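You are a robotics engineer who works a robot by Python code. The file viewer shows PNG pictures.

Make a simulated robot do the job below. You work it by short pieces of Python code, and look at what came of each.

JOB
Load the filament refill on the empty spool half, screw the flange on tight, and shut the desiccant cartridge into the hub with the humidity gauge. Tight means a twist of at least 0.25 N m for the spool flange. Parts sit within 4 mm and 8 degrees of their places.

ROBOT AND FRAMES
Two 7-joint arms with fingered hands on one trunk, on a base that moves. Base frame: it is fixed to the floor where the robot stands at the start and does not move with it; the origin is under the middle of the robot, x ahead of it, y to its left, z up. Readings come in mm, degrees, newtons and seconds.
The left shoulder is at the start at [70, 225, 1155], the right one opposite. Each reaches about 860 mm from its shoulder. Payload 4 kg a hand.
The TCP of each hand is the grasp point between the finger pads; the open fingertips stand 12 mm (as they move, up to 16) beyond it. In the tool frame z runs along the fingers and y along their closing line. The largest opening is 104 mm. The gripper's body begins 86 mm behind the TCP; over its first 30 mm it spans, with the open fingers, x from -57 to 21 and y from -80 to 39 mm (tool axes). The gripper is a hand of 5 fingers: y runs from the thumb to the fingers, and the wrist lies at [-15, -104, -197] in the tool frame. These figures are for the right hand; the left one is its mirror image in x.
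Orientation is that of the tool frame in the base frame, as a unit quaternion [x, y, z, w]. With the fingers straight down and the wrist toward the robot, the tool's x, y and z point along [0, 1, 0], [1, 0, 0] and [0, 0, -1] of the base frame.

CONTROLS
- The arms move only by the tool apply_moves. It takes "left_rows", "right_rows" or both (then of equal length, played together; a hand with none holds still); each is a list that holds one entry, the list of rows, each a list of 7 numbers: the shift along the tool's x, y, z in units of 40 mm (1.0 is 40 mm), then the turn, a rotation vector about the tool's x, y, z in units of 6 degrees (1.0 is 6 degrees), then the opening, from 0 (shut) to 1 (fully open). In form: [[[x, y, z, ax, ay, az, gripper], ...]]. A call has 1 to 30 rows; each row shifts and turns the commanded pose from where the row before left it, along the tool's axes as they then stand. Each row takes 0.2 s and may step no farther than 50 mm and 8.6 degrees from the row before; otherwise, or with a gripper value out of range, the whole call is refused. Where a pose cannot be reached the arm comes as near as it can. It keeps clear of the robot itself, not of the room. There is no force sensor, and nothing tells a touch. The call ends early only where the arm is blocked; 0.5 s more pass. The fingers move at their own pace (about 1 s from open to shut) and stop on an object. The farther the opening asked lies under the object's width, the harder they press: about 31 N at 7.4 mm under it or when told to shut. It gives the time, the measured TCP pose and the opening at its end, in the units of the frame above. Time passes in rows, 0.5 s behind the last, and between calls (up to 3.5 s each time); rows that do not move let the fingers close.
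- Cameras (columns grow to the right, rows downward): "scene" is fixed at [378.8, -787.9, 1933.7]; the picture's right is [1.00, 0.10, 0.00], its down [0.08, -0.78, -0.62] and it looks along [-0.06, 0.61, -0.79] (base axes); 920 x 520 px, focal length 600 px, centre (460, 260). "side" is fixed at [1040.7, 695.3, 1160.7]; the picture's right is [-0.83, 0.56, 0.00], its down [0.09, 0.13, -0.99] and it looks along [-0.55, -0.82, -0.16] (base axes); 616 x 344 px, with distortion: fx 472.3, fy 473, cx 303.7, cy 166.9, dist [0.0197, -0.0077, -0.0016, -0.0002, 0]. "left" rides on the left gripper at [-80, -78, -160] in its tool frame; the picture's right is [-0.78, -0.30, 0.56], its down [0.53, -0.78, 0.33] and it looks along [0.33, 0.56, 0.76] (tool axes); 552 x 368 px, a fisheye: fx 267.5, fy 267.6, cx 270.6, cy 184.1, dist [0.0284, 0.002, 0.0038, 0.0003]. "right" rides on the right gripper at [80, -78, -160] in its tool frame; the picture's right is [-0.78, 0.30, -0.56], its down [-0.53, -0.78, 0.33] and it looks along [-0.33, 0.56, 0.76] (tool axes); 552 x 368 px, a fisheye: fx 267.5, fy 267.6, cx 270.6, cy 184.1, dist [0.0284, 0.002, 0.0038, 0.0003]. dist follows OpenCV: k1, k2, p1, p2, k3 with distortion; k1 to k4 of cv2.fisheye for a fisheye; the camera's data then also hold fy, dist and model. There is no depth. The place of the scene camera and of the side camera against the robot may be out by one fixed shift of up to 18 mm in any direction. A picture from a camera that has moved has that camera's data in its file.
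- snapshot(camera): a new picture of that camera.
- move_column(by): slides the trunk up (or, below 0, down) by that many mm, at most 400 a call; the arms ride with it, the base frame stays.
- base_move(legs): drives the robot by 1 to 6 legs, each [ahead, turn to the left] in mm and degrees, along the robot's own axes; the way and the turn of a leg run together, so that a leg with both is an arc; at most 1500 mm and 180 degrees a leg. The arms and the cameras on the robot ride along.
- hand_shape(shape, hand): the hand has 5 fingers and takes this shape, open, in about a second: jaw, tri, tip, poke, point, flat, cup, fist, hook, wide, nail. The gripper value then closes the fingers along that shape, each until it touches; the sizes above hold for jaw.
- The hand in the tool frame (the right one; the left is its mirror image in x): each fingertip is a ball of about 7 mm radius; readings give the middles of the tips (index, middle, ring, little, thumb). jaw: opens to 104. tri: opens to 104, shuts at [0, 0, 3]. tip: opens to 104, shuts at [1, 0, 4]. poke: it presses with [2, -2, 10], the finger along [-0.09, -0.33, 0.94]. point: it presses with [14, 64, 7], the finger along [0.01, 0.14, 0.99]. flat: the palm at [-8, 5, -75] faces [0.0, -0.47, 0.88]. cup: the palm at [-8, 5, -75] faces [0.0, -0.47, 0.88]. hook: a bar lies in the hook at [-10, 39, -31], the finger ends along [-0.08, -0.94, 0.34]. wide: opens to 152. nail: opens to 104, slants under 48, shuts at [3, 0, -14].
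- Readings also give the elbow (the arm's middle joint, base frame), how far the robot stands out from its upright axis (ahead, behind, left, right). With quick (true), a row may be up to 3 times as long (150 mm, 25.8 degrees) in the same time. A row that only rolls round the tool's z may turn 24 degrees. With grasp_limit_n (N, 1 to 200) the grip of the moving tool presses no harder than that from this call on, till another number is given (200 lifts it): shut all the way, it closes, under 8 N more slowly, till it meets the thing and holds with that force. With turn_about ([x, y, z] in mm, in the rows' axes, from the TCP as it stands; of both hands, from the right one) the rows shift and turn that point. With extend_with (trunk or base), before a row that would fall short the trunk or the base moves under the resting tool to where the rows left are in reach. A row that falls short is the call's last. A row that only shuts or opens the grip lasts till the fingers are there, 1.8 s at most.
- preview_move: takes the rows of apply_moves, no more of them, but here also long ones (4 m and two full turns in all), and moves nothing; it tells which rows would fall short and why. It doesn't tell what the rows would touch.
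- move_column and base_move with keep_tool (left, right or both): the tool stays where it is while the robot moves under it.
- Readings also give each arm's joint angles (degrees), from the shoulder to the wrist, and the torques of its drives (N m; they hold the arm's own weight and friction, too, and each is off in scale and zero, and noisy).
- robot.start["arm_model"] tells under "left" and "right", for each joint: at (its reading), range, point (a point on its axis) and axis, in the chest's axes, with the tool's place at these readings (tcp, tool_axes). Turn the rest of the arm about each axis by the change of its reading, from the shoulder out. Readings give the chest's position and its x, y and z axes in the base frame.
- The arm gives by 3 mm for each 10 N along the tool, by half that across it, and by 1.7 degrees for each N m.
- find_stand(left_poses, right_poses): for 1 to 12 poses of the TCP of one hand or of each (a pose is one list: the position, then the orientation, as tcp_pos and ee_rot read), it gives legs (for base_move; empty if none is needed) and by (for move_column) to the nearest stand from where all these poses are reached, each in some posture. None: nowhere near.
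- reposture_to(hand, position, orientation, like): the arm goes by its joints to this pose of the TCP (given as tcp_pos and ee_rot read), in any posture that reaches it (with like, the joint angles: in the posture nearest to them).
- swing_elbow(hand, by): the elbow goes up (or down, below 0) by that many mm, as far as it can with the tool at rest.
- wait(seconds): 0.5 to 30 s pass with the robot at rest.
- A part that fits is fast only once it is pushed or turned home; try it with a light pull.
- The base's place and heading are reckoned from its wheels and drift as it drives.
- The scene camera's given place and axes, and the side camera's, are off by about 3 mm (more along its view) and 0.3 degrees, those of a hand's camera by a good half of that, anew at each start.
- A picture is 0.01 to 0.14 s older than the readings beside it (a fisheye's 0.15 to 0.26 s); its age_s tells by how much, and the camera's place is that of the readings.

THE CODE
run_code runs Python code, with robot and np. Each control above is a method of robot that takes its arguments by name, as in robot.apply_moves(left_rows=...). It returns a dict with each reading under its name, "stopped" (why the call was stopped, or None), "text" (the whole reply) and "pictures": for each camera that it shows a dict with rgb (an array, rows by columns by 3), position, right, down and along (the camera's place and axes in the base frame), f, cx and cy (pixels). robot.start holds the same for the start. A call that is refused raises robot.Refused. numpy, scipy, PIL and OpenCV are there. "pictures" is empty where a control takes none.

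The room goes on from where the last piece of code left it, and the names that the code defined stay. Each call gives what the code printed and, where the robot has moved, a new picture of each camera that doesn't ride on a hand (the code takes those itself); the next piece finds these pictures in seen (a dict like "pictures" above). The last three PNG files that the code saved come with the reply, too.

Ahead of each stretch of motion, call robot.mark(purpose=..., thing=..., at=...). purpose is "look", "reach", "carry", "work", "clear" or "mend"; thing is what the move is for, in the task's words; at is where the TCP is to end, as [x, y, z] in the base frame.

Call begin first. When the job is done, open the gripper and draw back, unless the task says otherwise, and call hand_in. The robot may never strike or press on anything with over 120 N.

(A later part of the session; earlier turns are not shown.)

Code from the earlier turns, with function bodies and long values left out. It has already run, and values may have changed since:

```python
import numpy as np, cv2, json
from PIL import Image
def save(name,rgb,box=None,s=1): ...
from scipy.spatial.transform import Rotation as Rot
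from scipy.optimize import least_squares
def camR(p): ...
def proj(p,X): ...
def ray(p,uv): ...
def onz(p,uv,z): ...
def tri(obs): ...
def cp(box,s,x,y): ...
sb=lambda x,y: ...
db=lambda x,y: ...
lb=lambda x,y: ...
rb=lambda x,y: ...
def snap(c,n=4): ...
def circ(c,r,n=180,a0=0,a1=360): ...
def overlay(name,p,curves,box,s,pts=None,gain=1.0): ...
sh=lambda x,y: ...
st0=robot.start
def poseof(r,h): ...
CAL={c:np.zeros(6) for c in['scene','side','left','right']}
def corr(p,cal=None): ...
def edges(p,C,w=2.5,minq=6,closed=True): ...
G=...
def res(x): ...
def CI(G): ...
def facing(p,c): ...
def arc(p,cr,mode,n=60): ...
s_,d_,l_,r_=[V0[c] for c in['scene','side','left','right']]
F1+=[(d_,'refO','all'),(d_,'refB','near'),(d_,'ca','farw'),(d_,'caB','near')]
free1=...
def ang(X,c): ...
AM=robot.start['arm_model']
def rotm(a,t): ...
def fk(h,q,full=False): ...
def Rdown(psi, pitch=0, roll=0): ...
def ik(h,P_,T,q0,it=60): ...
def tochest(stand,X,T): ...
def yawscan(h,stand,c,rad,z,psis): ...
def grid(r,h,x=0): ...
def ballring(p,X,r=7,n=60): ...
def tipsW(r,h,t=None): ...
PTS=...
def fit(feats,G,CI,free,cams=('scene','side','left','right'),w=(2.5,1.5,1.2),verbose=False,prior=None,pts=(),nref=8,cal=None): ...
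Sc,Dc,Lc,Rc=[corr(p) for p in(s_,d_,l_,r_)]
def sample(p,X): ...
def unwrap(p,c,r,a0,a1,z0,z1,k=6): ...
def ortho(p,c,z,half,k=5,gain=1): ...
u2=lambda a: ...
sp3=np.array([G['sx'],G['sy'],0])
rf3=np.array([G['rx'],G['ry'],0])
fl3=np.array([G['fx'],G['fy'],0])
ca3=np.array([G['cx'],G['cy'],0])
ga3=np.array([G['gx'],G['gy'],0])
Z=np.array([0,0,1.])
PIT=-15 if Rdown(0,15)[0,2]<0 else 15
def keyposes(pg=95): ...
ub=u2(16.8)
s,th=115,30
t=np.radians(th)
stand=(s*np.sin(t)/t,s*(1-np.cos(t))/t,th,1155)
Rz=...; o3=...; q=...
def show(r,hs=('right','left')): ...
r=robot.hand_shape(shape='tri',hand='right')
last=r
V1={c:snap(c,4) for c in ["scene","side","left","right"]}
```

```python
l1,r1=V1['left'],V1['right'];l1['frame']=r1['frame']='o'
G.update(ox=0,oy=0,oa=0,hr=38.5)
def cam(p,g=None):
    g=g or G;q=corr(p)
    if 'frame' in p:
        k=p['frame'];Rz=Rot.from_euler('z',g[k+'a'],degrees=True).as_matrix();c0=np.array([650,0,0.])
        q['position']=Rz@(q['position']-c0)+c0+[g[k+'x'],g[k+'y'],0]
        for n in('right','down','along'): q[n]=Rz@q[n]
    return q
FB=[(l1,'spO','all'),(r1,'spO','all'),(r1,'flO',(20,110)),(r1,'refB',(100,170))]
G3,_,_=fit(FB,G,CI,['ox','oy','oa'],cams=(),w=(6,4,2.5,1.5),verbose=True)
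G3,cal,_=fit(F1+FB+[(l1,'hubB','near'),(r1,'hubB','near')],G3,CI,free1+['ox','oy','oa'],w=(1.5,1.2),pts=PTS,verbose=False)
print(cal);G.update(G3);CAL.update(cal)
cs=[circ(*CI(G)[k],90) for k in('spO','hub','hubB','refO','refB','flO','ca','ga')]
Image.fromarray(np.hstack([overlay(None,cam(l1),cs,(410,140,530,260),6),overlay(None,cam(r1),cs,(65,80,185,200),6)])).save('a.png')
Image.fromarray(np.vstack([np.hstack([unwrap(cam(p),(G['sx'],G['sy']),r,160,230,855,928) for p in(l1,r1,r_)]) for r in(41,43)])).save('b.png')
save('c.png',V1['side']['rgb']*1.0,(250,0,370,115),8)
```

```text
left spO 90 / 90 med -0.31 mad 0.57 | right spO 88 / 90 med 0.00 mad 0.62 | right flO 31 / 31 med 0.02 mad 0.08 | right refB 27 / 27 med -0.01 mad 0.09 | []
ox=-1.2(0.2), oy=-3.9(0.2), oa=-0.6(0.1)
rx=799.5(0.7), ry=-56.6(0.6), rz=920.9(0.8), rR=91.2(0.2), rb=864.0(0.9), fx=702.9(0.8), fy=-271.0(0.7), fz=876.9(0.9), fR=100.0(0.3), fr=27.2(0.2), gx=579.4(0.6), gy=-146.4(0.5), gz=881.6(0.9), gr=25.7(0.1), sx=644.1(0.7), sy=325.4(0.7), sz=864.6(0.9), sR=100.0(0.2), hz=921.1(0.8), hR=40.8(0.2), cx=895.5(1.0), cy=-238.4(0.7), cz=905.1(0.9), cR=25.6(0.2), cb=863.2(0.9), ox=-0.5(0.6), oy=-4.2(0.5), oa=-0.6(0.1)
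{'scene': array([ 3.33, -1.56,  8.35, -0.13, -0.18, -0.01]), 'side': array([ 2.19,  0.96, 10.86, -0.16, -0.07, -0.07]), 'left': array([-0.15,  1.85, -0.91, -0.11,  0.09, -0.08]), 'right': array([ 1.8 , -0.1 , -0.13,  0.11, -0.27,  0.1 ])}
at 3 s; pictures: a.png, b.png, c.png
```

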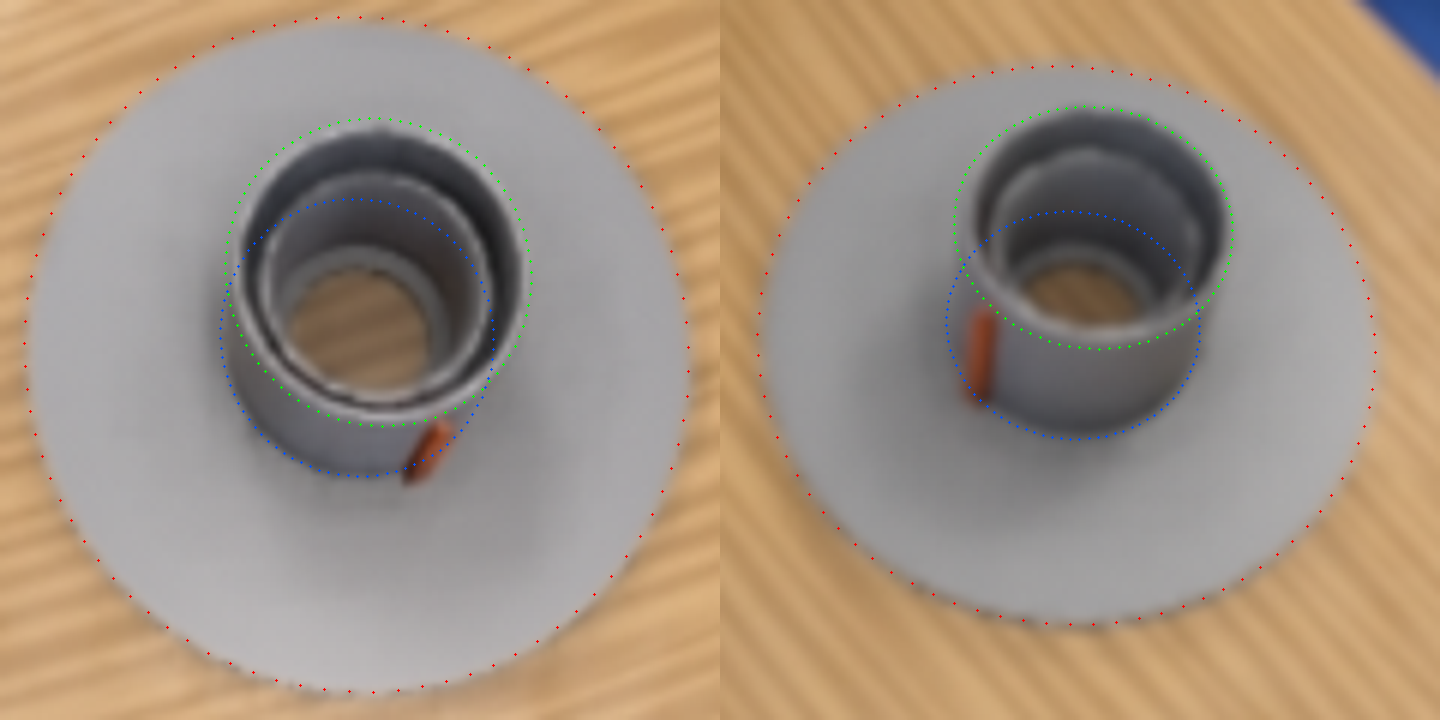

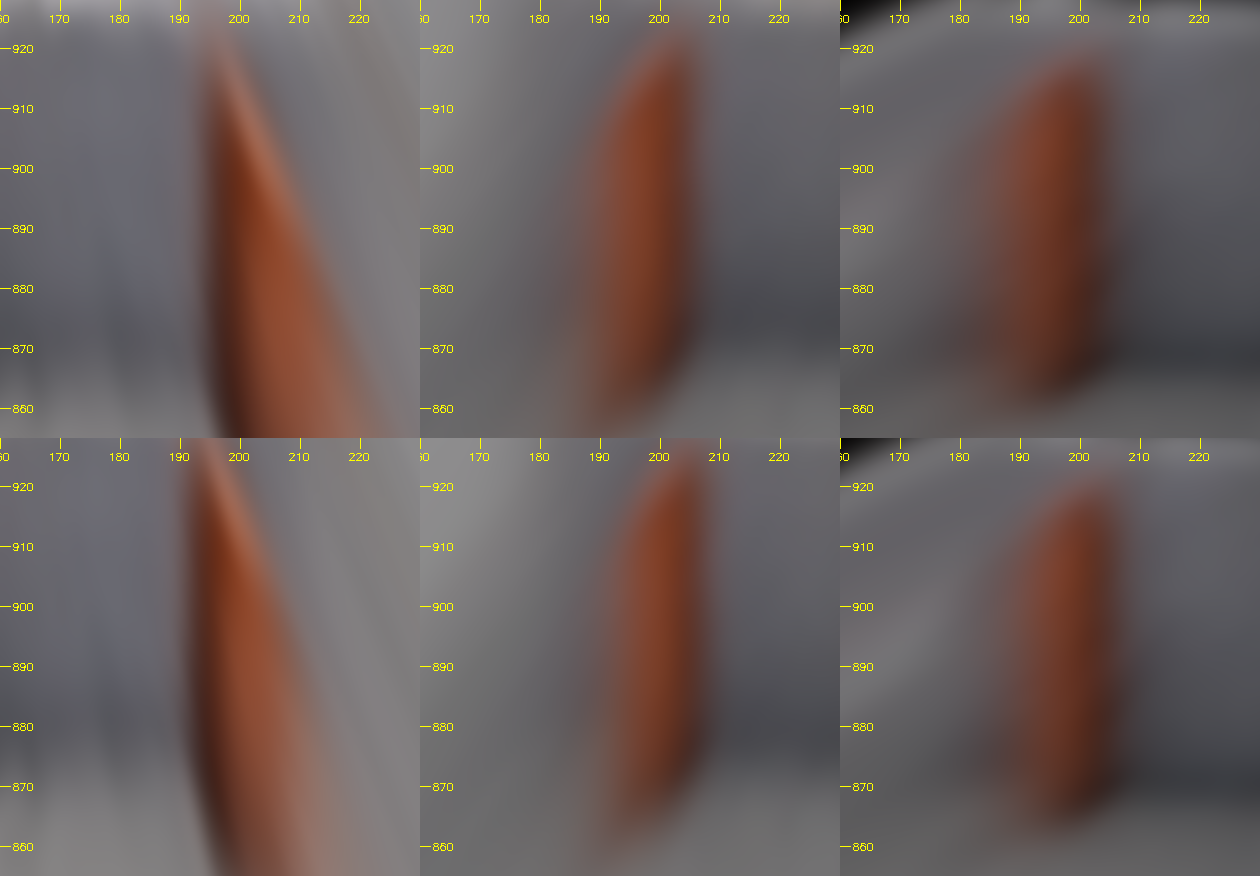

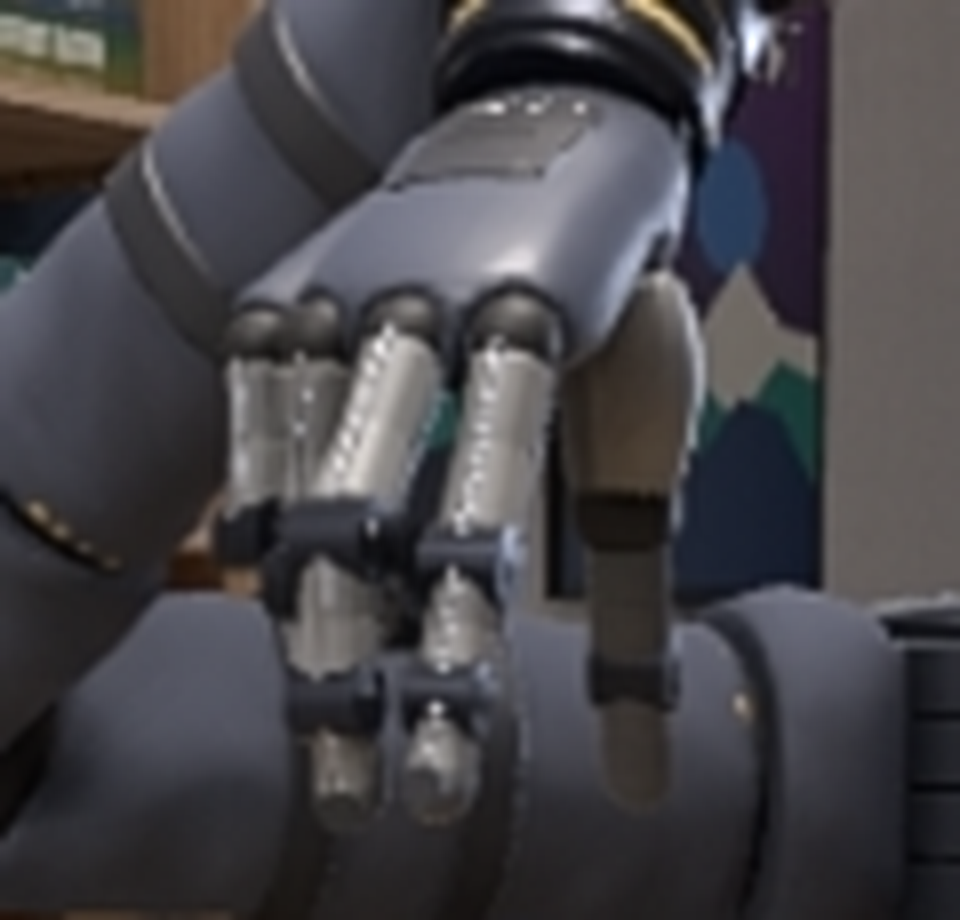

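```python
KEY=199.3;NOTCH=-46.5
def t2r(X,T):
    Rz=Rot.from_euler('z',G['oa'],degrees=True).as_matrix();c0=np.array([650,0,0.])
    return Rz.T@(np.array(X,float)-c0-[G['ox'],G['oy'],0])+c0,Rz.T@T
def r2t(X,T):
    Rz=Rot.from_euler('z',G['oa'],degrees=True).as_matrix();c0=np.array([650,0,0.])
    return Rz@(np.array(X,float)-c0)+c0+[G['ox'],G['oy'],0],Rz@T
def tpose(r,h='right'):
    p,Rq=poseof(r,h);return r2t(p,Rq.as_matrix())
def vec(X,T,near=0):
    e=Rot.from_matrix(Rdown(0).T@T).as_euler('ZYX',degrees=True) # yaw about tool z is minus psi
    psi=-e[0];psi+=360*round((near-psi)/360)
    return np.r_[X,psi,e[2],e[1]]
def unvec(v): return np.array(v[:3],float),Rdown(v[3],v[4],v[5])
CMD={h:(poseof(last,h)[0],poseof(last,h)[1].as_matrix()) for h in('left','right')}   # reckoned frame
GRIP={'left':1.0,'right':1.0}
def cur(h,near=30): return vec(*r2t(*CMD[h]),near)
def path(W,g,vmax=45,wmax=8,blend=0.8,n=None,ramp=2.0):
    W=np.array(W,float);g=np.array(g,float)
    vm=np.broadcast_to(vmax,len(W)-1);wm=np.broadcast_to(wmax,len(W)-1)
    d=[max(np.linalg.norm(b[:3]-a[:3])/v,np.linalg.norm(b[3:]-a[3:])/w_,1e-3) for a,b,v,w_ in zip(W[:-1],W[1:],vm,wm)]
    S_=np.r_[0,np.cumsum(d)];Ltot=S_[-1]
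    if n is None: n=int(np.ceil(Ltot+min(ramp,Ltot)))
    tt=np.linspace(0,1,2001);f=min(ramp/n,.5);v=np.minimum(1,np.minimum(tt,1-tt)/f);s=np.r_[0,np.cumsum((v[1:]+v[:-1])/2)];s=s/s[-1]*Ltot
    ss=np.interp(np.arange(1,n+1)/n,tt,s);A=np.c_[W,g];out=[]
    for x in ss:
        b=min(blend,x,Ltot-x);xs=np.linspace(x-b,x+b,21)
        out.append([np.interp(xs,S_,A[:,k]).mean() for k in range(7)])
    return np.array(out)
def torows(h,poses,grips):
    p,T=CMD[h];rows=[]
    for (X,M),g in zip(poses,grips):
        X,M=t2r(X,M)
        rows.append([*(T.T@(X-p)/40),*(np.degrees(Rot.from_matrix(T.T@M).as_rotvec())/6),float(np.clip(g,0,1))]);p,T=X,M
    return [[float(v) for v in r_] for r_ in rows],(p,T)
def plan(h,W,g=None,near=None,**k):
    W=[np.array(w_,float) for w_ in W]
    if g is None: g=[GRIP[h]]*len(W)
    A=path([cur(h,W[0][3] if near is None else near)]+W,[GRIP[h]]+list(g),**k)
    return [unvec(a) for a in A],A[:,6]
def go(right=None,left=None,preview=False,**kw):
    global last
    args={};ends={}
    for h,pl in(('right',right),('left',left)):
        if pl is not None: rows,ends[h]=torows(h,*pl);args[h+'_rows']=[rows]
    if preview:
        r=robot.preview_move(**args);print(r['text']);return r
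    r=robot.apply_moves(**args,**kw);last=r
    for h in ends:
        CMD[h]=ends[h];GRIP[h]=args[h+'_rows'][0][-1][6]
        p,Rq=poseof(r,h);e=p-CMD[h][0];w_=np.degrees(Rot.from_matrix(Rq.as_matrix()@CMD[h][1].T).as_rotvec())
        print(h,'rows',len(args[h+'_rows'][0]),'true pose',vec(*tpose(r,h)),'err',e,'rot err',w_,'w',r[h+'_width'],'\n  q',r[h+'_joint angles'],'tau',r[h+'_joint torques'],'\n  tips',r[h+'_fingertips'])
    print('t',r['time_s'],'stopped',r['stopped'],'chest',r['chest position'])
    if r['stopped']: print(r['text'])
    return r
v_=vec(np.zeros(3),Rdown(103,-15,4));print(v_)
sp3=np.array([G['sx'],G['sy'],0]);rf3=np.array([G['rx'],G['ry'],0])
PG=103
hov=np.r_[rf3-67*u2(PG)+Z*975,PG,-15,0]
TLs=Rdown(-20,-30);XL=np.array([432,578,1060.])-TLs@[-80,-78,-160];print('left standby',XL)
plR=plan('right',[hov],[0.78]);plL=plan('left',[np.r_[XL,-20,-30,0]],n=len(plR[0]))
go(plR,plL,preview=True)
# what the left camera would see from there
M0=poseof(last,'left')[1].as_matrix();q=dict(l1);Rc_=TLs@M0.T
for n_ in('right','down','along'): q[n_]=Rc_@l1[n_]
q['position']=np.array([432,578,1060.]);print(proj(q,[sp3+Z*865,sp3+Z*1000,sp3+Z*900+100*u2(220),sp3+Z*900+100*u2(40)]))
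```

```text
[  0.   0.   0. 103. -15.   4.]
left standby [598.01 602.71 960.44]
every row is in reach
left fingertips at the last pose, as now bent (base frame): [[639.0, 583.0, 987.0], [646.0, 599.0, 987.0], [650.0, 615.0, 991.0], [644.0, 634.0, 1006.0], [545.0, 623.0, 930.0]]
right fingertips at the last pose, as now bent (base frame): [[795.0, -62.0, 989.0], [811.0, -57.0, 988.0], [845.0, -130.0, 1024.0], [857.0, -129.0, 1029.0], [830.0, -170.0, 960.0]]
[[475.62 103.88]
 [431.73   4.63]
 [541.39  53.58]
 [397.28 106.67]]
at 3 s; pictures: scene, side
```

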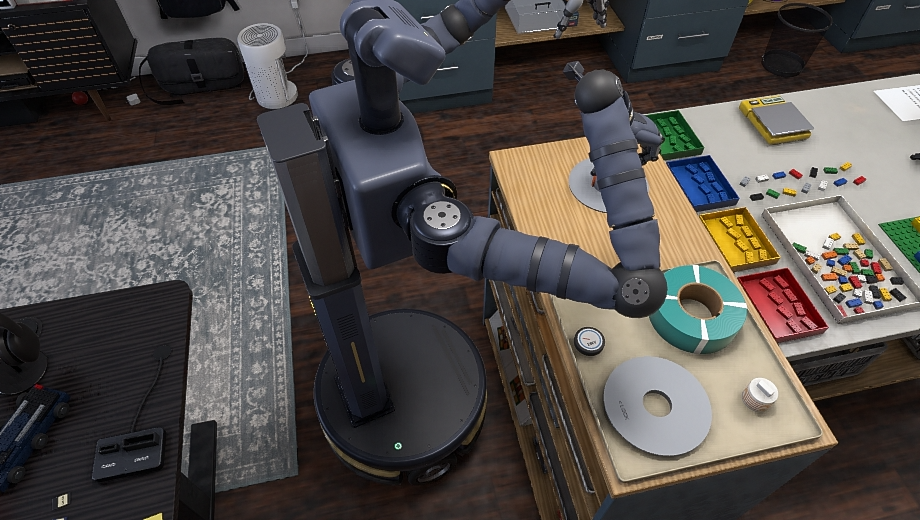

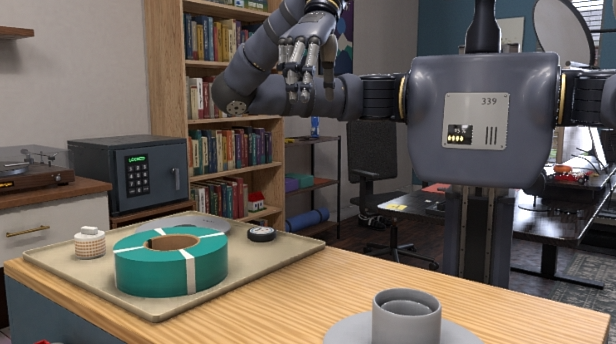

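```python
TLs=Rdown(-32,-35);XL=np.array([432,578,1055.])-TLs@[-80,-78,-160];print('left standby',XL)
plR=plan('right',[hov],[0.78]);plL=plan('left',[np.r_[XL,-32,-35,0]],n=len(plR[0]))
robot.mark(purpose="reach",thing="filament refill",at=[float(v) for v in hov[:3]])
r=go(plR,plL)
def views(cs=("scene","side","left","right"),n=4):
    V={c:snap(c,n) for c in cs}
    for c in V:
        if c in('left','right'): V[c]['frame']='o'
        V[c]['r']={k:v for k,v in last.items() if k not in('pictures','text')}
    return V
V2=views()
cs=[circ(*CI(G)[k],90) for k in('spO','hub','hubB','refO','refB','refC','flO','flI','ca','ga')]
overlay('a.png',cam(V2['left']),cs,(0,0,552,368),2);overlay('b.png',cam(V2['right']),cs,(0,0,552,368),2);
```

```text
left standby [606.41 563.35 968.67]
right rows 12 true pose [ 813.75 -122.08  978.4   103.06  -15.38   -0.11] err [-0.86 -0.23  3.4 ] rot err [ 0.4  -0.01  0.06] w 81.9 
  q [64.6, 63.4, -44.8, 49.7, 119.9, -97.9, -84.6] tau [11.9, 6.45, 4.98, 3.13, 0.79, -0.08, 0.09] 
  tips [[7.5, 48.6, 4.5], [-9.9, 47.8, 3.4], [-25.5, -7.1, -55.1], [-36.5, -8.3, -61.3], [-0.5, -48.4, 3.5]]
left rows 12 true pose [606.68 562.75 970.2  -32.21 -35.01   0.17] err [ 0.29 -0.6   1.53] rot err [ 0.14 -0.1  -0.21] w 103.5 
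  q [54.9, 31.3, -24.7, 57.8, 102.5, -68.5, -65.0] tau [16.72, 4.25, 5.61, 4.66, 0.98, 0.64, 0.03] 
  tips [[-5.5, 57.5, 2.0], [11.9, 59.0, 4.8], [27.6, 59.4, -0.2], [44.0, 58.0, -19.0], [0.2, -58.8, 1.7]]
t 6.1 stopped None chest [108.3, 29.2, 1154.5]
at 6 s; pictures: scene, side, a.png, b.png
```

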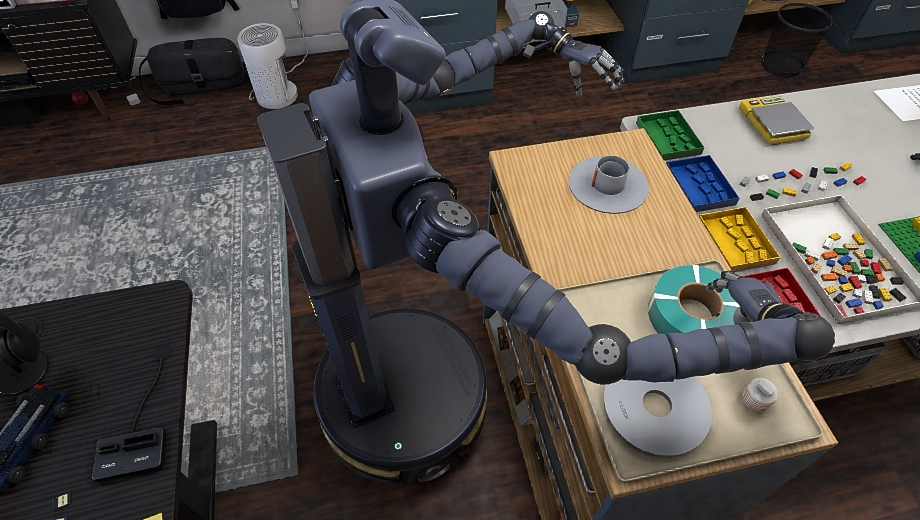

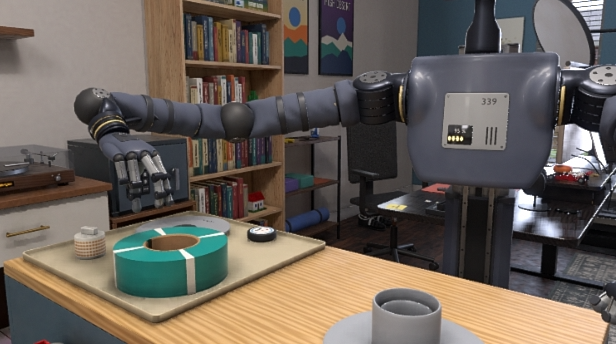

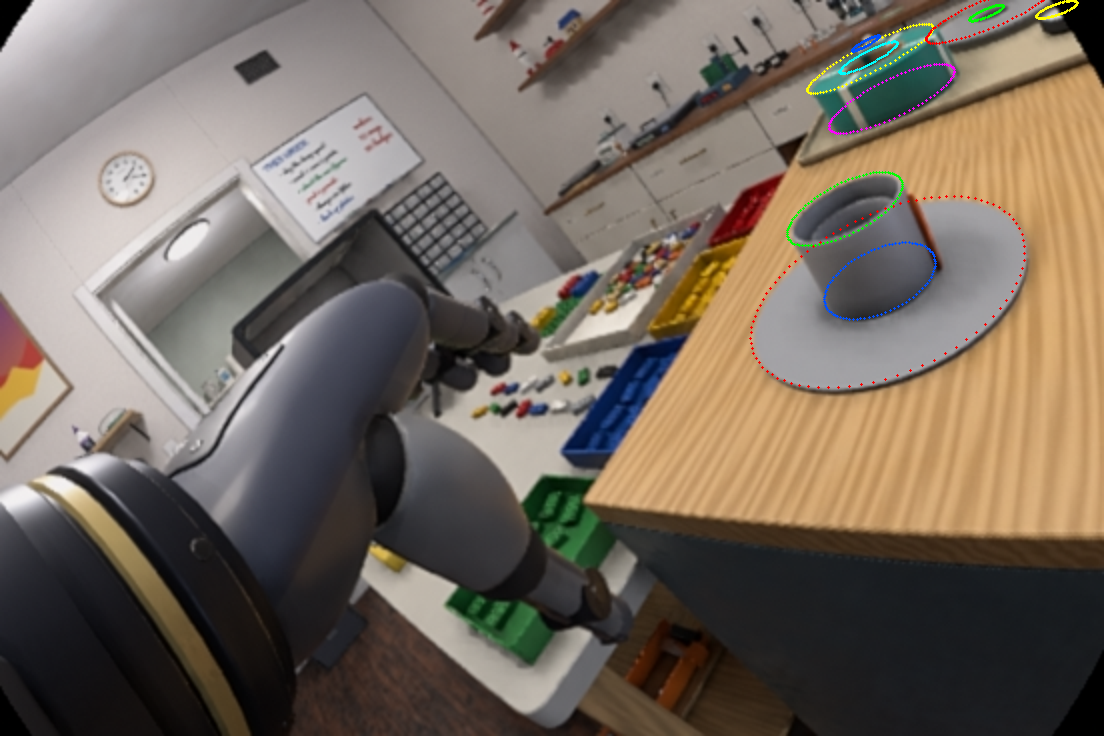

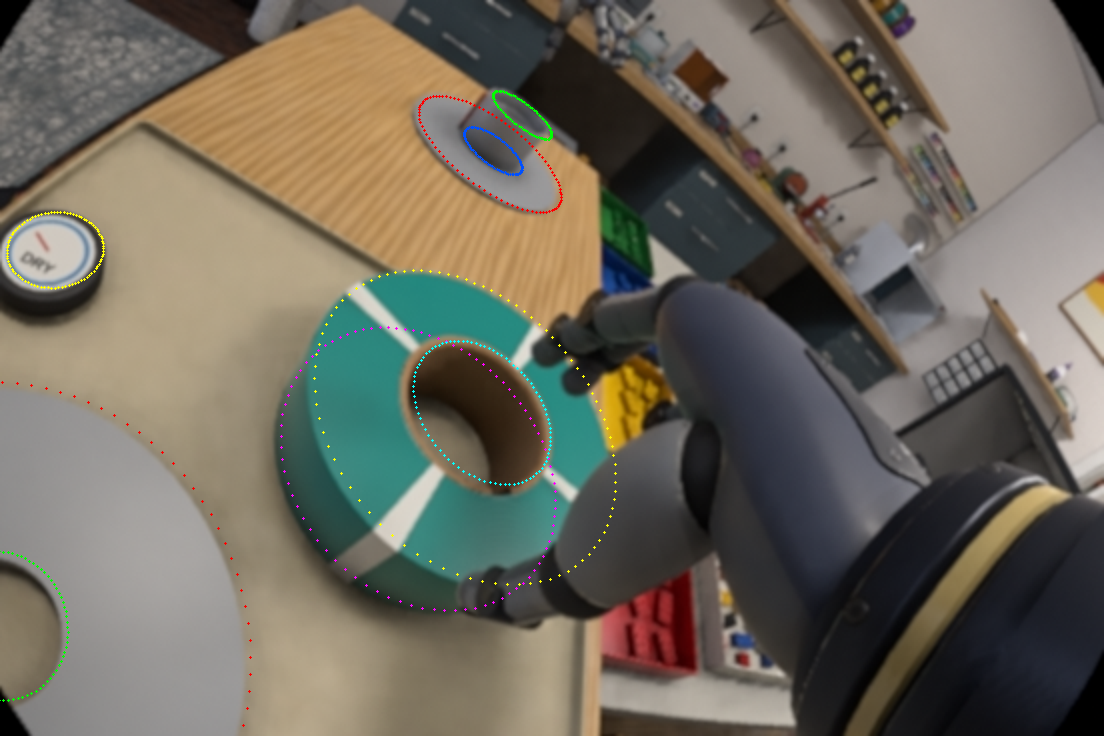

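```python
old=V2
V2=views()
for c in('left','right'): print(old[c]['position'],V2[c]['position'],old[c]['along']*100,V2[c]['along']*100,np.abs(old[c]['rgb']-V2[c]['rgb']).mean())
print(tpose(last)[0]+tpose(last)[1]@[80,-78,-160],cam(V2['right'])['position'])
def fit(feats,G,CI,free,cams=('scene','side','left','right'),w=(2.5,1.5,1.2),verbose=False,prior=None,pts=(),nref=8,cal=None,vn=None,show_=None):
    # vn: list of views that get their own small pose noise
    G=dict(G);cal={c:v.copy() for c,v in (cal or CAL).items()};vn=vn or [];nz={id(p):np.array(p.get('nz',np.zeros(6))) for p in vn}
    def camx(p,g,cl,nz):
        q=corr(p,cl[p['name']]+nz.get(id(p),p.get('nz',0)))
        if 'frame' in p:
            k=p['frame'];Rz=rotm([0,0,1],np.radians(g[k+'a']));c0=np.array([650,0,0.])
            q['position']=Rz@(q['position']-c0)+c0+[g[k+'x'],g[k+'y'],0]
            for n in('right','down','along'): q[n]=Rz@q[n]
        return q
    for wi in w:
        obs=[]
        for p,name,mode in feats:
            cr=CI(G)[name];q=camx(p,G,cal,nz);a0,a1=arc(q,cr[:2],mode)
            C=circ2(cr,200,a0,a1);ln=np.linalg.norm(np.diff(proj(q,C),axis=0),axis=1).sum()
            n=int(np.clip(ln/2,8,70));C=circ2(cr,n,a0,a1)
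            e,nn,ok=edges(q,C,wi)
            if 'sm' in q: p['sm']=q['sm']
            obs.append((p,name,(n,a0,a1),e,nn,ok))
        def unpack(x):
            g=dict(G);g.update(zip(free,x[:len(free)]));cl=dict(cal);k=len(free)
            for c in cams: cl[c]=x[k:k+6];k+=6
            z={}
            for p in vn: z[id(p)]=x[k:k+6];k+=6
            return g,cl,z
        def res(x,parts=False):
            g,cl,z=unpack(x);ci=CI(g);r=[];cache={}
            def C_(p):
                if id(p) not in cache: cache[id(p)]=camx(p,g,cl,z)
                return cache[id(p)]
            for p,name,aa,e,nn,ok in obs:
                d=((proj(C_(p),circ2(ci[name],*aa))-e)*nn).sum(1)[ok]
                if parts: r.append(d)
                elif len(d):
                    d=d/0.3;d=np.sign(d)*np.sqrt(2*(np.sqrt(1+d*d)-1))
                    r.append(d*np.sqrt(nref/max(len(d),nref)))
            if parts: return r
            for p,X,uv,sg in pts: r.append((proj(C_(p),X(g) if callable(X) else X)[0]-uv)/sg)
            if 'scene' in cams:
                sh_=(cl['scene'][:3]+cl['side'][:3])/2
                for c in('scene','side'): r+=[(cl[c][:3]-sh_)/2.5,cl[c][3:]/.25]
                r.append(sh_/9)
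            for c in('left','right'):
                if c in cams: r+=[cl[c][:3]/1.5,cl[c][3:]/.2]
            for v in z.values(): r+=[v[:3]/.6,v[3:]/.1]
            if prior: r.append(np.array([((k(g) if callable(k) else g[k])-v[0])/v[1] for k,v in prior.items()]))
            return np.concatenate(r)
        x0=np.concatenate([[G[k] for k in free]]+[cal[c] for c in cams]+[nz[id(p)] for p in vn])
        o=least_squares(res,x0,max_nfev=8,xtol=1e-5,ftol=1e-4)
        G,cal,nz=unpack(o.x)
    for p in vn: p['nz']=nz[id(p)].copy()
    if verbose:
        for ob,r in zip(obs,res(o.x,True)): print(ob[0]['name'],ob[1],len(r),'/',ob[2][0],'%.2f %.2f'%(np.median(r),np.median(abs(r))) if len(r) else '',end=' | ')
        print([np.round(proj(camx(p,G,cal,nz),X(G) if callable(X) else X)[0]-uv,1).tolist() for p,X,uv,sg in pts])
    try: sd=np.sqrt(np.diag(np.linalg.inv(o.jac.T@o.jac)))
    except: sd=np.zeros(len(o.x))
    print(', '.join('%s=%.1f(%.1f)'%(k,G[k],s) for k,s in zip(free,sd)))
    if vn: print('view noise',[(p['name'],np.round(p['nz'],2).tolist()) for p in vn])
    return G,cal,obs
def circ2(cr,n=90,a0=0,a1=360):
    if len(cr)==2: return circ(cr[0],cr[1],n,a0,a1)
    return circ((0,0,0),cr[1],n,a0,a1)@cr[2].T+np.array(cr[0])
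def cam(p,g=None):
    g=g or G;q=corr(p,CAL[p['name']]+p.get('nz',0))
    if 'frame' in p:
        k=p['frame'];Rz=Rot.from_euler('z',g[k+'a'],degrees=True).as_matrix();c0=np.array([650,0,0.])
        q['position']=Rz@(q['position']-c0)+c0+[g[k+'x'],g[k+'y'],0]
        for n in('right','down','along'): q[n]=Rz@q[n]
    return q
overlay('a.png',cam(V2['left']),cs,(360,0,552,220),5);overlay('b.png',cam(V2['right']),cs,(0,30,330,368),3);
```

```text
[ 426.9  579.3 1055.9] [ 426.9  579.3 1055.9] [ 93.41 -18.28 -30.65] [ 93.41 -18.28 -30.65] 0.42330999921235035
[ 766.3 -249.4 1108.9] [ 766.3 -249.4 1108.9] [ 14.97  79.61 -58.64] [ 14.97  79.61 -58.64] 0.4235864970594413
[ 762.15 -254.81 1111.83] [ 764.35 -254.34 1110.14]
at 6 s; pictures: a.png, b.png
```

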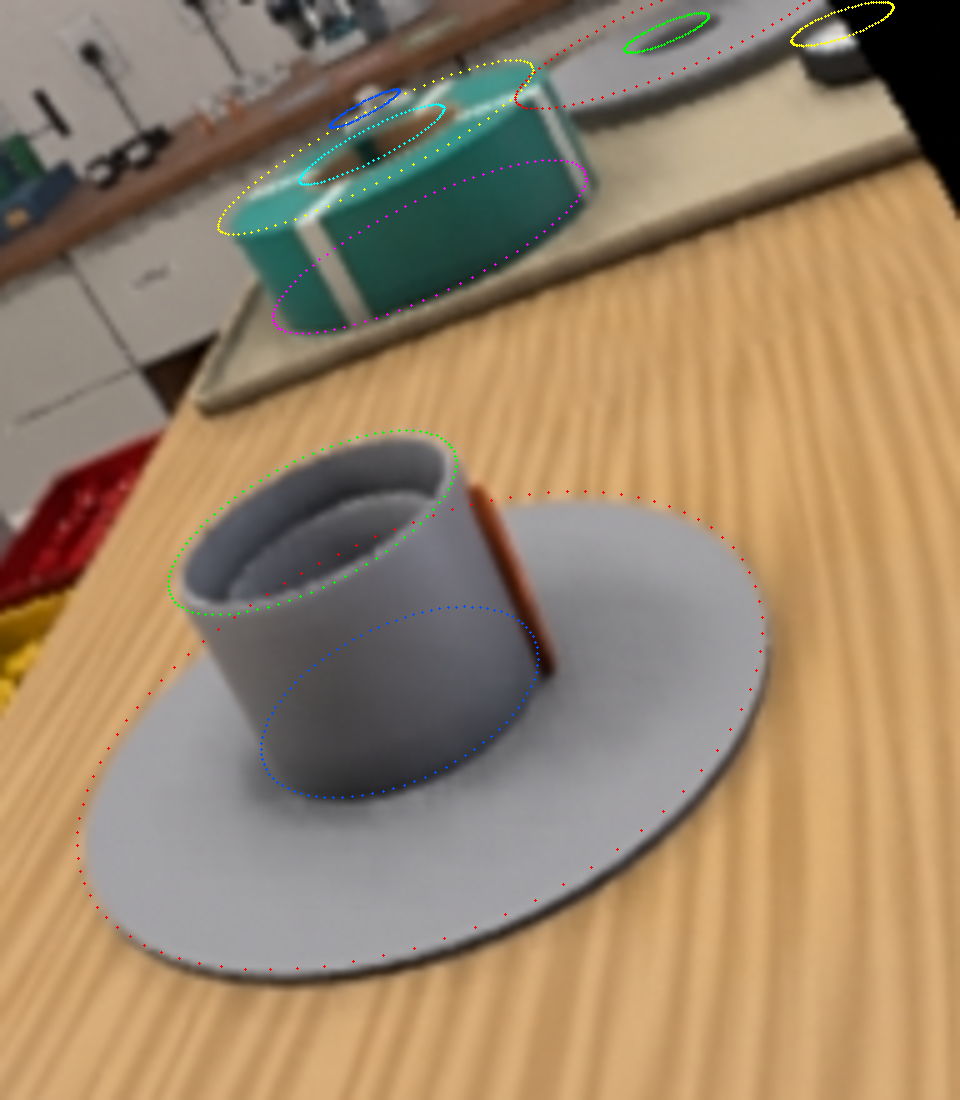

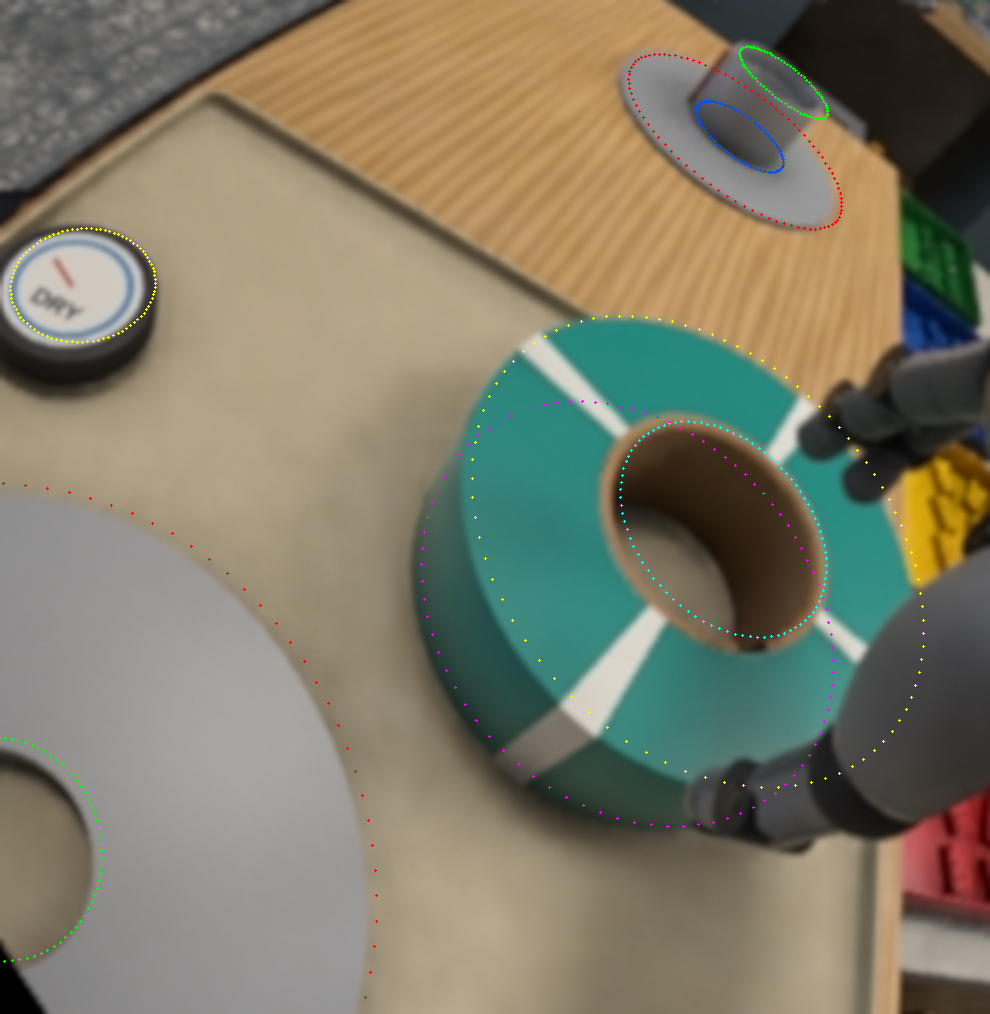

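```python
import time
MOUNT={}
for h,p in(('left',l_),('right',r_)):
    X,Rq=poseof(st0,h);MOUNT[h]=(Rq.inv().apply(p['position']-X),Rq.as_matrix().T@camR(p));print(h,MOUNT[h][0],MOUNT[h][1].T.round(4).tolist())
def tcp_of(p):
    m,Mr=MOUNT[p['name']];T=camR(p)@Mr.T;X=p['position']-T@m
    return r2t(X,T) if 'frame' in p else (X,T)
print(vec(*tcp_of(V2['right'])),vec(*tcp_of(V2['left'])))
l2,r2=V2['left'],V2['right']
F2r=[(r2,'refO',(100,260)),(r2,'refB',(190,270)),(r2,'flO',(5,75)),(r2,'flI',(-20,100)),(r2,'spO',(160,230)),(r2,'spO',(-30,40))]
F2l=[(l2,'spO',(200,270)),(l2,'spO',(-5,40)),(l2,'hubB','near'),(l2,'refO',(-100,-20)),(l2,'refB',(70,140))]
t0=time.time()
_=fit(F2r+F2l,G,CI,[],cams=(),w=(5,4,2.5),vn=[l2,r2],verbose=True,nref=40)
F2r+=[(r2,'ga',(-90,150))]
FA=F1+FB+[(l1,'hubB','near'),(r1,'hubB','near')]+F2r+F2l
HV=[l_,r_,l1,r1,l2,r2]
G4,cal,_=fit(FA,G,CI,free1+['ox','oy','oa'],w=(1.8,1.2),pts=PTS,verbose=True,vn=HV)
print(cal,time.time()-t0)
```

```text
left [ -80.57  -75.87 -160.42] [[-0.777, -0.2971, 0.5551], [0.5341, -0.7777, 0.3315], [0.3332, 0.554, 0.7629]]
right [  80.91  -78.54 -159.27] [[-0.7739, 0.2987, -0.5585], [-0.5378, -0.7756, 0.3304], [-0.3345, 0.5561, 0.7609]]
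[ 815.1  -121.65  976.08  103.06  -15.4     0.09] [606.04 563.61 968.21 -32.25 -34.96   0.22]
right refO 70 / 70 -0.10 0.20 | right refB 55 / 58 0.19 0.19 | right flO 55 / 70 -0.09 0.12 | right flI 37 / 37 0.11 0.18 | right spO 13 / 13 -0.01 0.18 | right spO 12 / 12 -0.10 0.19 | left spO 28 / 28 -0.30 0.30 | left spO 17 / 17 -0.21 0.22 | left hubB 32 / 32 -0.09 0.14 | left refO 18 / 20 0.08 0.82 | left refB 17 / 20 -0.27 0.38 | []

view noise [('left', [-1.96, -1.5, -1.16, -0.1, -0.07, -0.11]), ('right', [1.64, -3.11, 1.52, -0.38, 0.34, 0.09])]
scene refO 67 / 70 -0.09 0.19 | scene refB 49 / 52 -0.01 0.11 | scene flI 43 / 43 0.01 0.10 | scene ga 37 / 37 -0.02 0.09 | scene ca 16 / 16 -0.09 0.09 | scene caB 13 / 16 -0.10 0.20 | left refO 68 / 70 -0.10 0.30 | left refB 48 / 53 0.10 0.10 | left flI 37 / 37 -0.00 0.10 | left ga 34 / 43 -0.02 0.11 | left ca 12 / 12 -0.08 0.14 | left caB 10 / 11 0.06 0.15 | right refO 68 / 70 0.09 0.32 | right refB 46 / 46 -0.11 0.11 | right flI 35 / 35 -0.10 0.18 | right ga 42 / 42 0.09 0.11 | right ca 7 / 10 0.14 0.14 | right caB 10 / 10 0.14 0.14 | scene flO 70 / 70 -0.00 0.10 | left flO 25 / 25 0.09 0.10 | right flO 33 / 33 0.09 0.10 | scene spO 24 / 25 -0.01 0.09 | scene spO 11 / 13 0.10 0.19 | left spO 47 / 47 0.11 0.18 | right spO 12 / 12 0.10 0.10 | side spO 16 / 16 -0.01 0.10 | side spO 14 / 18 0.03 0.13 | scene hubB 18 / 18 0.09 0.10 | left hubB 17 / 18 0.01 0.09 | right hubB 15 / 15 0.10 0.11 | side hub 35 / 42 -0.03 0.27 | side refO 64 / 70 -0.08 0.11 | side refB 58 / 58 0.00 0.10 | side ca 13 / 16 -0.12 0.20 | side caB 13 / 14 -0.10 0.10 | left spO 70 / 70 -0.01 0.09 | right spO 70 / 70 -0.10 0.12 | right flO 31 / 31 -0.11 0.12 | right refB 27 / 27 0.00 0.10 | left hubB 24 / 28 0.00 0.10 | right hubB 22 / 25 0.00 0.09 | right refO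 70 / 70 -0.19 0.20 | right refB 56 / 58 0.10 0.19 | right flO 55 / 70 -0.00 0.09 | right flI 37 / 37 0.01 0.11 | right spO 13 / 13 -0.02 0.11 | right spO 12 / 12 -0.17 0.17 | right ga 44 / 45 -0.00 0.10 | left spO 28 / 28 -0.20 0.21 | left spO 17 / 17 -0.10 0.20 | left hubB 29 / 32 -0.11 0.12 | left refO 13 / 20 -0.03 0.27 | left refB 20 / 20 -0.23 0.28 | [[-0.5, -0.8], [0.3, -0.4], [1.1, -0.5], [0.3, 0.4], [-0.5, 0.1], [-0.2, -0.4], [0.6, -0.7], [-0.2, -0.3], [0.1, 0.3], [-0.1, -1.4], [-0.1, 1.8], [-0.6, 1.5], [-0.0, -0.8], [-0.1, 1.0], [0.4, 0.2]]
rx=800.0(0.6), ry=-57.4(0.5), rz=919.8(0.5), rR=91.5(0.2), rb=862.7(0.6), fx=703.1(0.6), fy=-272.4(0.6), fz=876.3(0.6), fR=100.1(0.2), fr=27.3(0.1), gx=579.4(0.5), gy=-147.2(0.5), gz=880.9(0.6), gr=25.7(0.1), sx=644.3(0.6), sy=325.5(0.6), sz=862.8(0.6), sR=100.0(0.2), hz=919.4(0.6), hR=40.9(0.2), cx=896.1(0.8), cy=-239.7(0.7), cz=904.2(0.7), cR=25.6(0.2), cb=862.2(0.7), ox=-0.8(0.8), oy=-2.3(0.7), oa=-0.6(0.1)
view noise [('left', [0.09, 0.43, 0.0, -0.03, 0.04, 0.04]), ('right', [0.18, -0.25, -0.4, 0.1, -0.09, 0.03]), ('left', [0.15, 0.0, -0.05, -0.0, 0.04, 0.0]), ('right', [-0.33, 0.39, 0.42, 0.02, -0.11, -0.13]), ('left', [-0.31, -0.23, -0.16, -0.01, -0.05, -0.08]), ('right', [0.47, -0.32, -0.1, -0.17, 0.16, 0.09])]
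{'scene': array([ 4.37, -2.15, 11.12, -0.21, -0.24,  0.06]), 'side': array([ 4.92,  2.52, 10.53, -0.15,  0.03, -0.02]), 'left': array([-0.45,  1.26, -1.3 , -0.15,  0.12, -0.14]), 'right': array([ 2.  , -1.09, -0.46, -0.19, -0.12, -0.03])} 16.8461811542511
at 6 s; pictures: none, as the robot has not moved
```

```python
G.update(G4);CAL.update(cal)
sp3=np.array([G['sx'],G['sy'],0]);rf3=np.array([G['rx'],G['ry'],0])
gr=np.r_[rf3-67*u2(PG)+Z*904.2,PG,-15,0]
PP=PG+(KEY-360-NOTCH);print('place yaw',PP)
Wp=[gr,gr+[0,0,85,0,0,0],np.r_[sp3-67*u2(PP)+Z*990,PP,-15,0],np.r_[sp3-67*u2(PP)+Z*920,PP,-15,0]]
pl=plan('right',Wp);print(len(pl[0]))
rr=go(pl,preview=True)
if rr['text'].startswith('every row'):
    robot.mark(purpose="reach",thing="filament refill",at=[float(v) for v in gr[:3]])
    poses,gs=plan('right',[gr],[0.70],vmax=25)
    poses+= [poses[-1]];gs=np.r_[gs,0.0]
    r=go((poses,gs))
    V3=views(('right','side','scene'))
    print(vec(*tcp_of(V3['right'])))
    cs=[circ(*CI(G)[k],90) for k in('refO','refB','refC')]
    overlay('a.png',cam(V3['right']),cs,(0,0,552,368),2)
    overlay('b.png',cam(V3['side']),cs,(80,150,260,310),6)
```

```text
place yaw -11.199999999999989
22
every row is in reach
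right fingertips at the last pose, as now bent (base frame): [[624.0, 340.0, 930.0], [620.0, 323.0, 930.0], [550.0, 320.0, 973.0], [545.0, 309.0, 979.0], [530.0, 349.0, 906.0]]
right rows 6 true pose [ 815.4  -121.89  905.6   103.04  -15.17    0.03] err [0.36 0.84 1.4 ] rot err [0.16 0.07 0.04] w 46.4 
  q [56.9, 61.1, -43.9, 46.0, 119.8, -93.9, -92.2] tau [11.8, 9.46, 4.64, 2.67, 0.93, 0.01, 0.16] 
  tips [[9.0, 31.4, 4.2], [-9.5, 31.9, 4.1], [-25.2, -7.3, -57.6], [-35.6, -8.9, -64.7], [0.2, -28.9, 3.5]]
t 9.0 stopped None chest [108.4, 29.6, 1154.5]
[ 816.59 -121.96  906.17  102.93  -15.1     0.15]
at 9 s; pictures: scene, side, a.png, b.png
```

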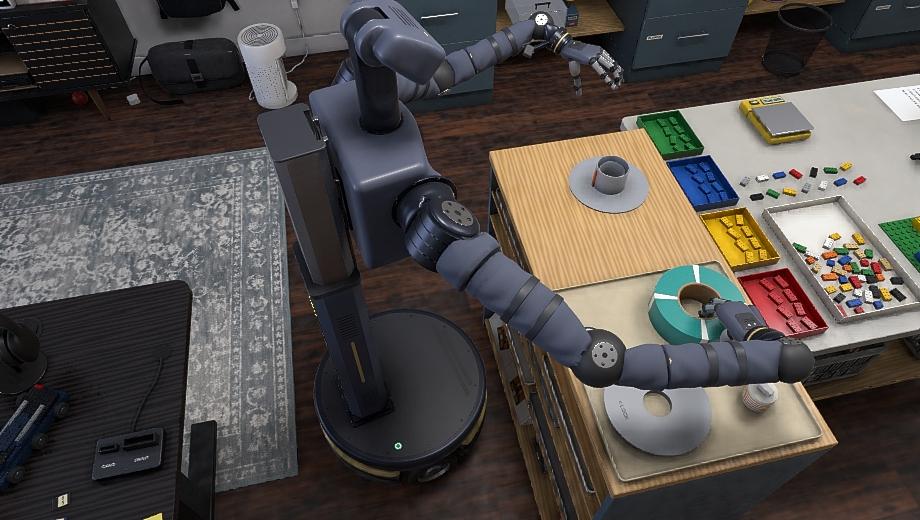

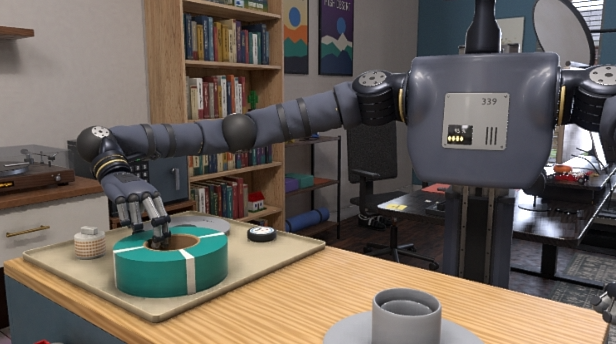

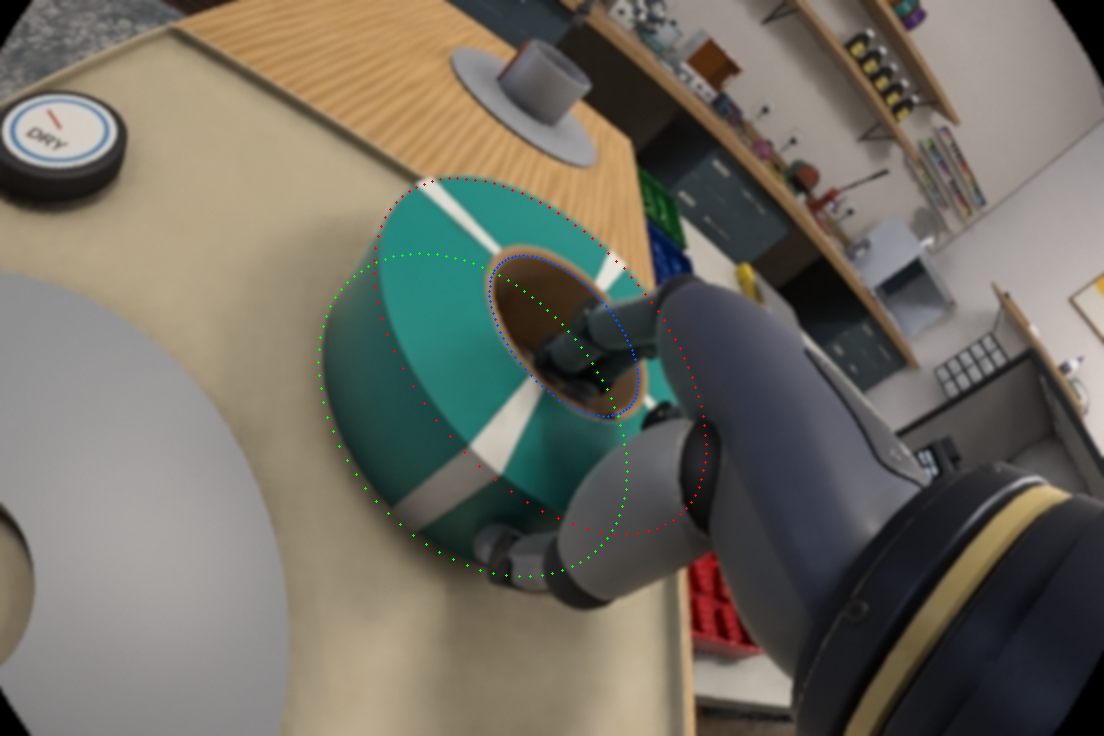

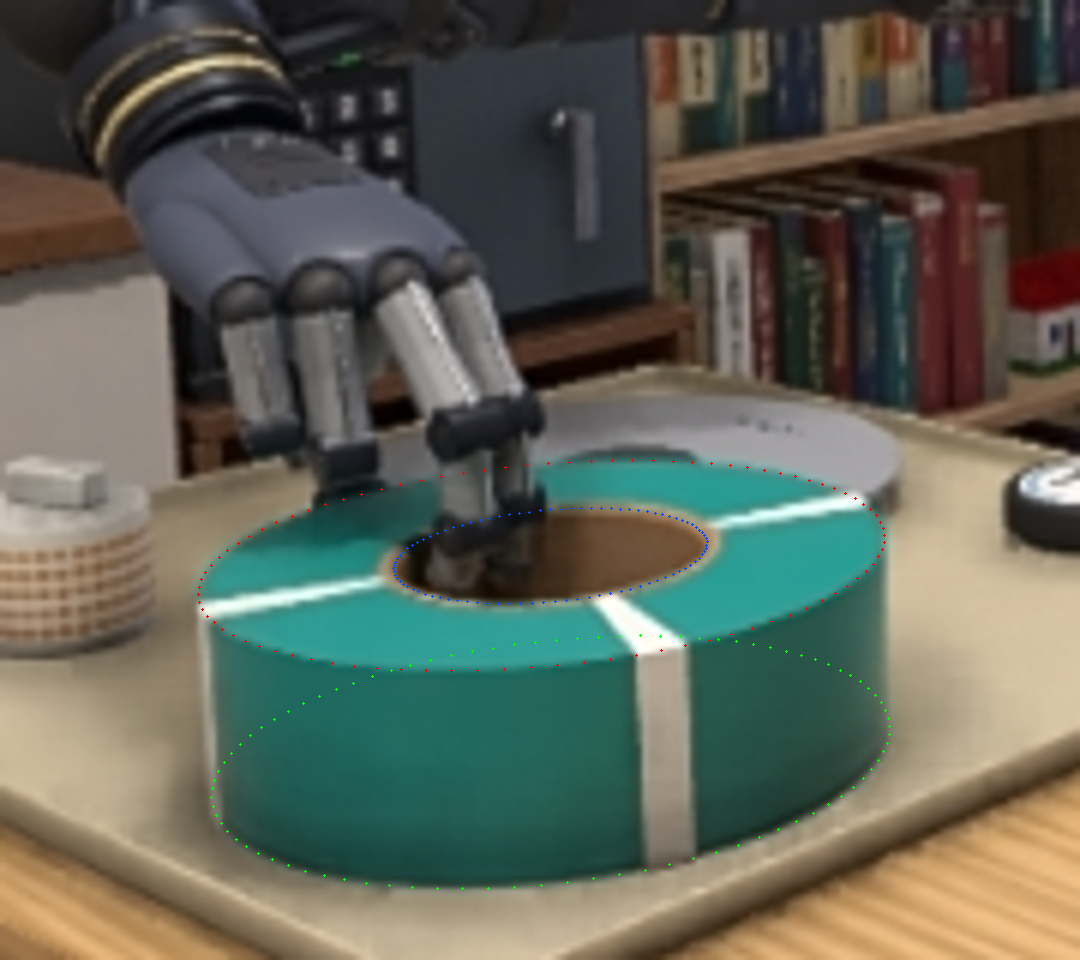

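```python
tau0=np.array(last['right_joint torques'])
robot.mark(purpose="carry",thing="filament refill",at=[float(v) for v in gr[:3]+[0,0,30]])
r=go(plan('right',[gr+[0,0,30,0,0,0]],vmax=10))
V4=views(('right','side','scene'))
print(vec(*tcp_of(V4['right'])),np.array(r['right_joint torques'])-tau0)
cs=[circ(*CI(G)[k],90)+[0,0,27] for k in('refO','refB','refC')]
overlay('a.png',cam(V4['right']),cs,(130,50,400,320),4)
overlay('b.png',cam(V4['side']),cs,(80,150,260,310),6);
```

```text
right rows 5 true pose [ 815.09 -122.59  937.    103.12  -14.68   -0.15] err [0.06 0.14 2.8 ] rot err [-0.28 -0.22  0.12] w 40.0 
  q [60.0, 63.4, -45.6, 49.6, 120.9, -94.5, -88.5] tau [16.4, 8.13, 8.73, 2.54, 2.98, -0.25, 0.28] 
  tips [[8.1, 30.4, 4.9], [-9.5, 31.9, 4.1], [-25.5, -5.0, -65.6], [-37.3, -6.1, -71.1], [-0.6, -30.0, 2.2]]
t 11.2 stopped None chest [110.6, 28.5, 1153.9]
[ 814.53 -122.63  936.99  102.99  -14.85   -0.09] [ 4.6  -1.33  4.09 -0.13  2.05 -0.26  0.12]
at 11 s; pictures: scene, side, a.png, b.png
```

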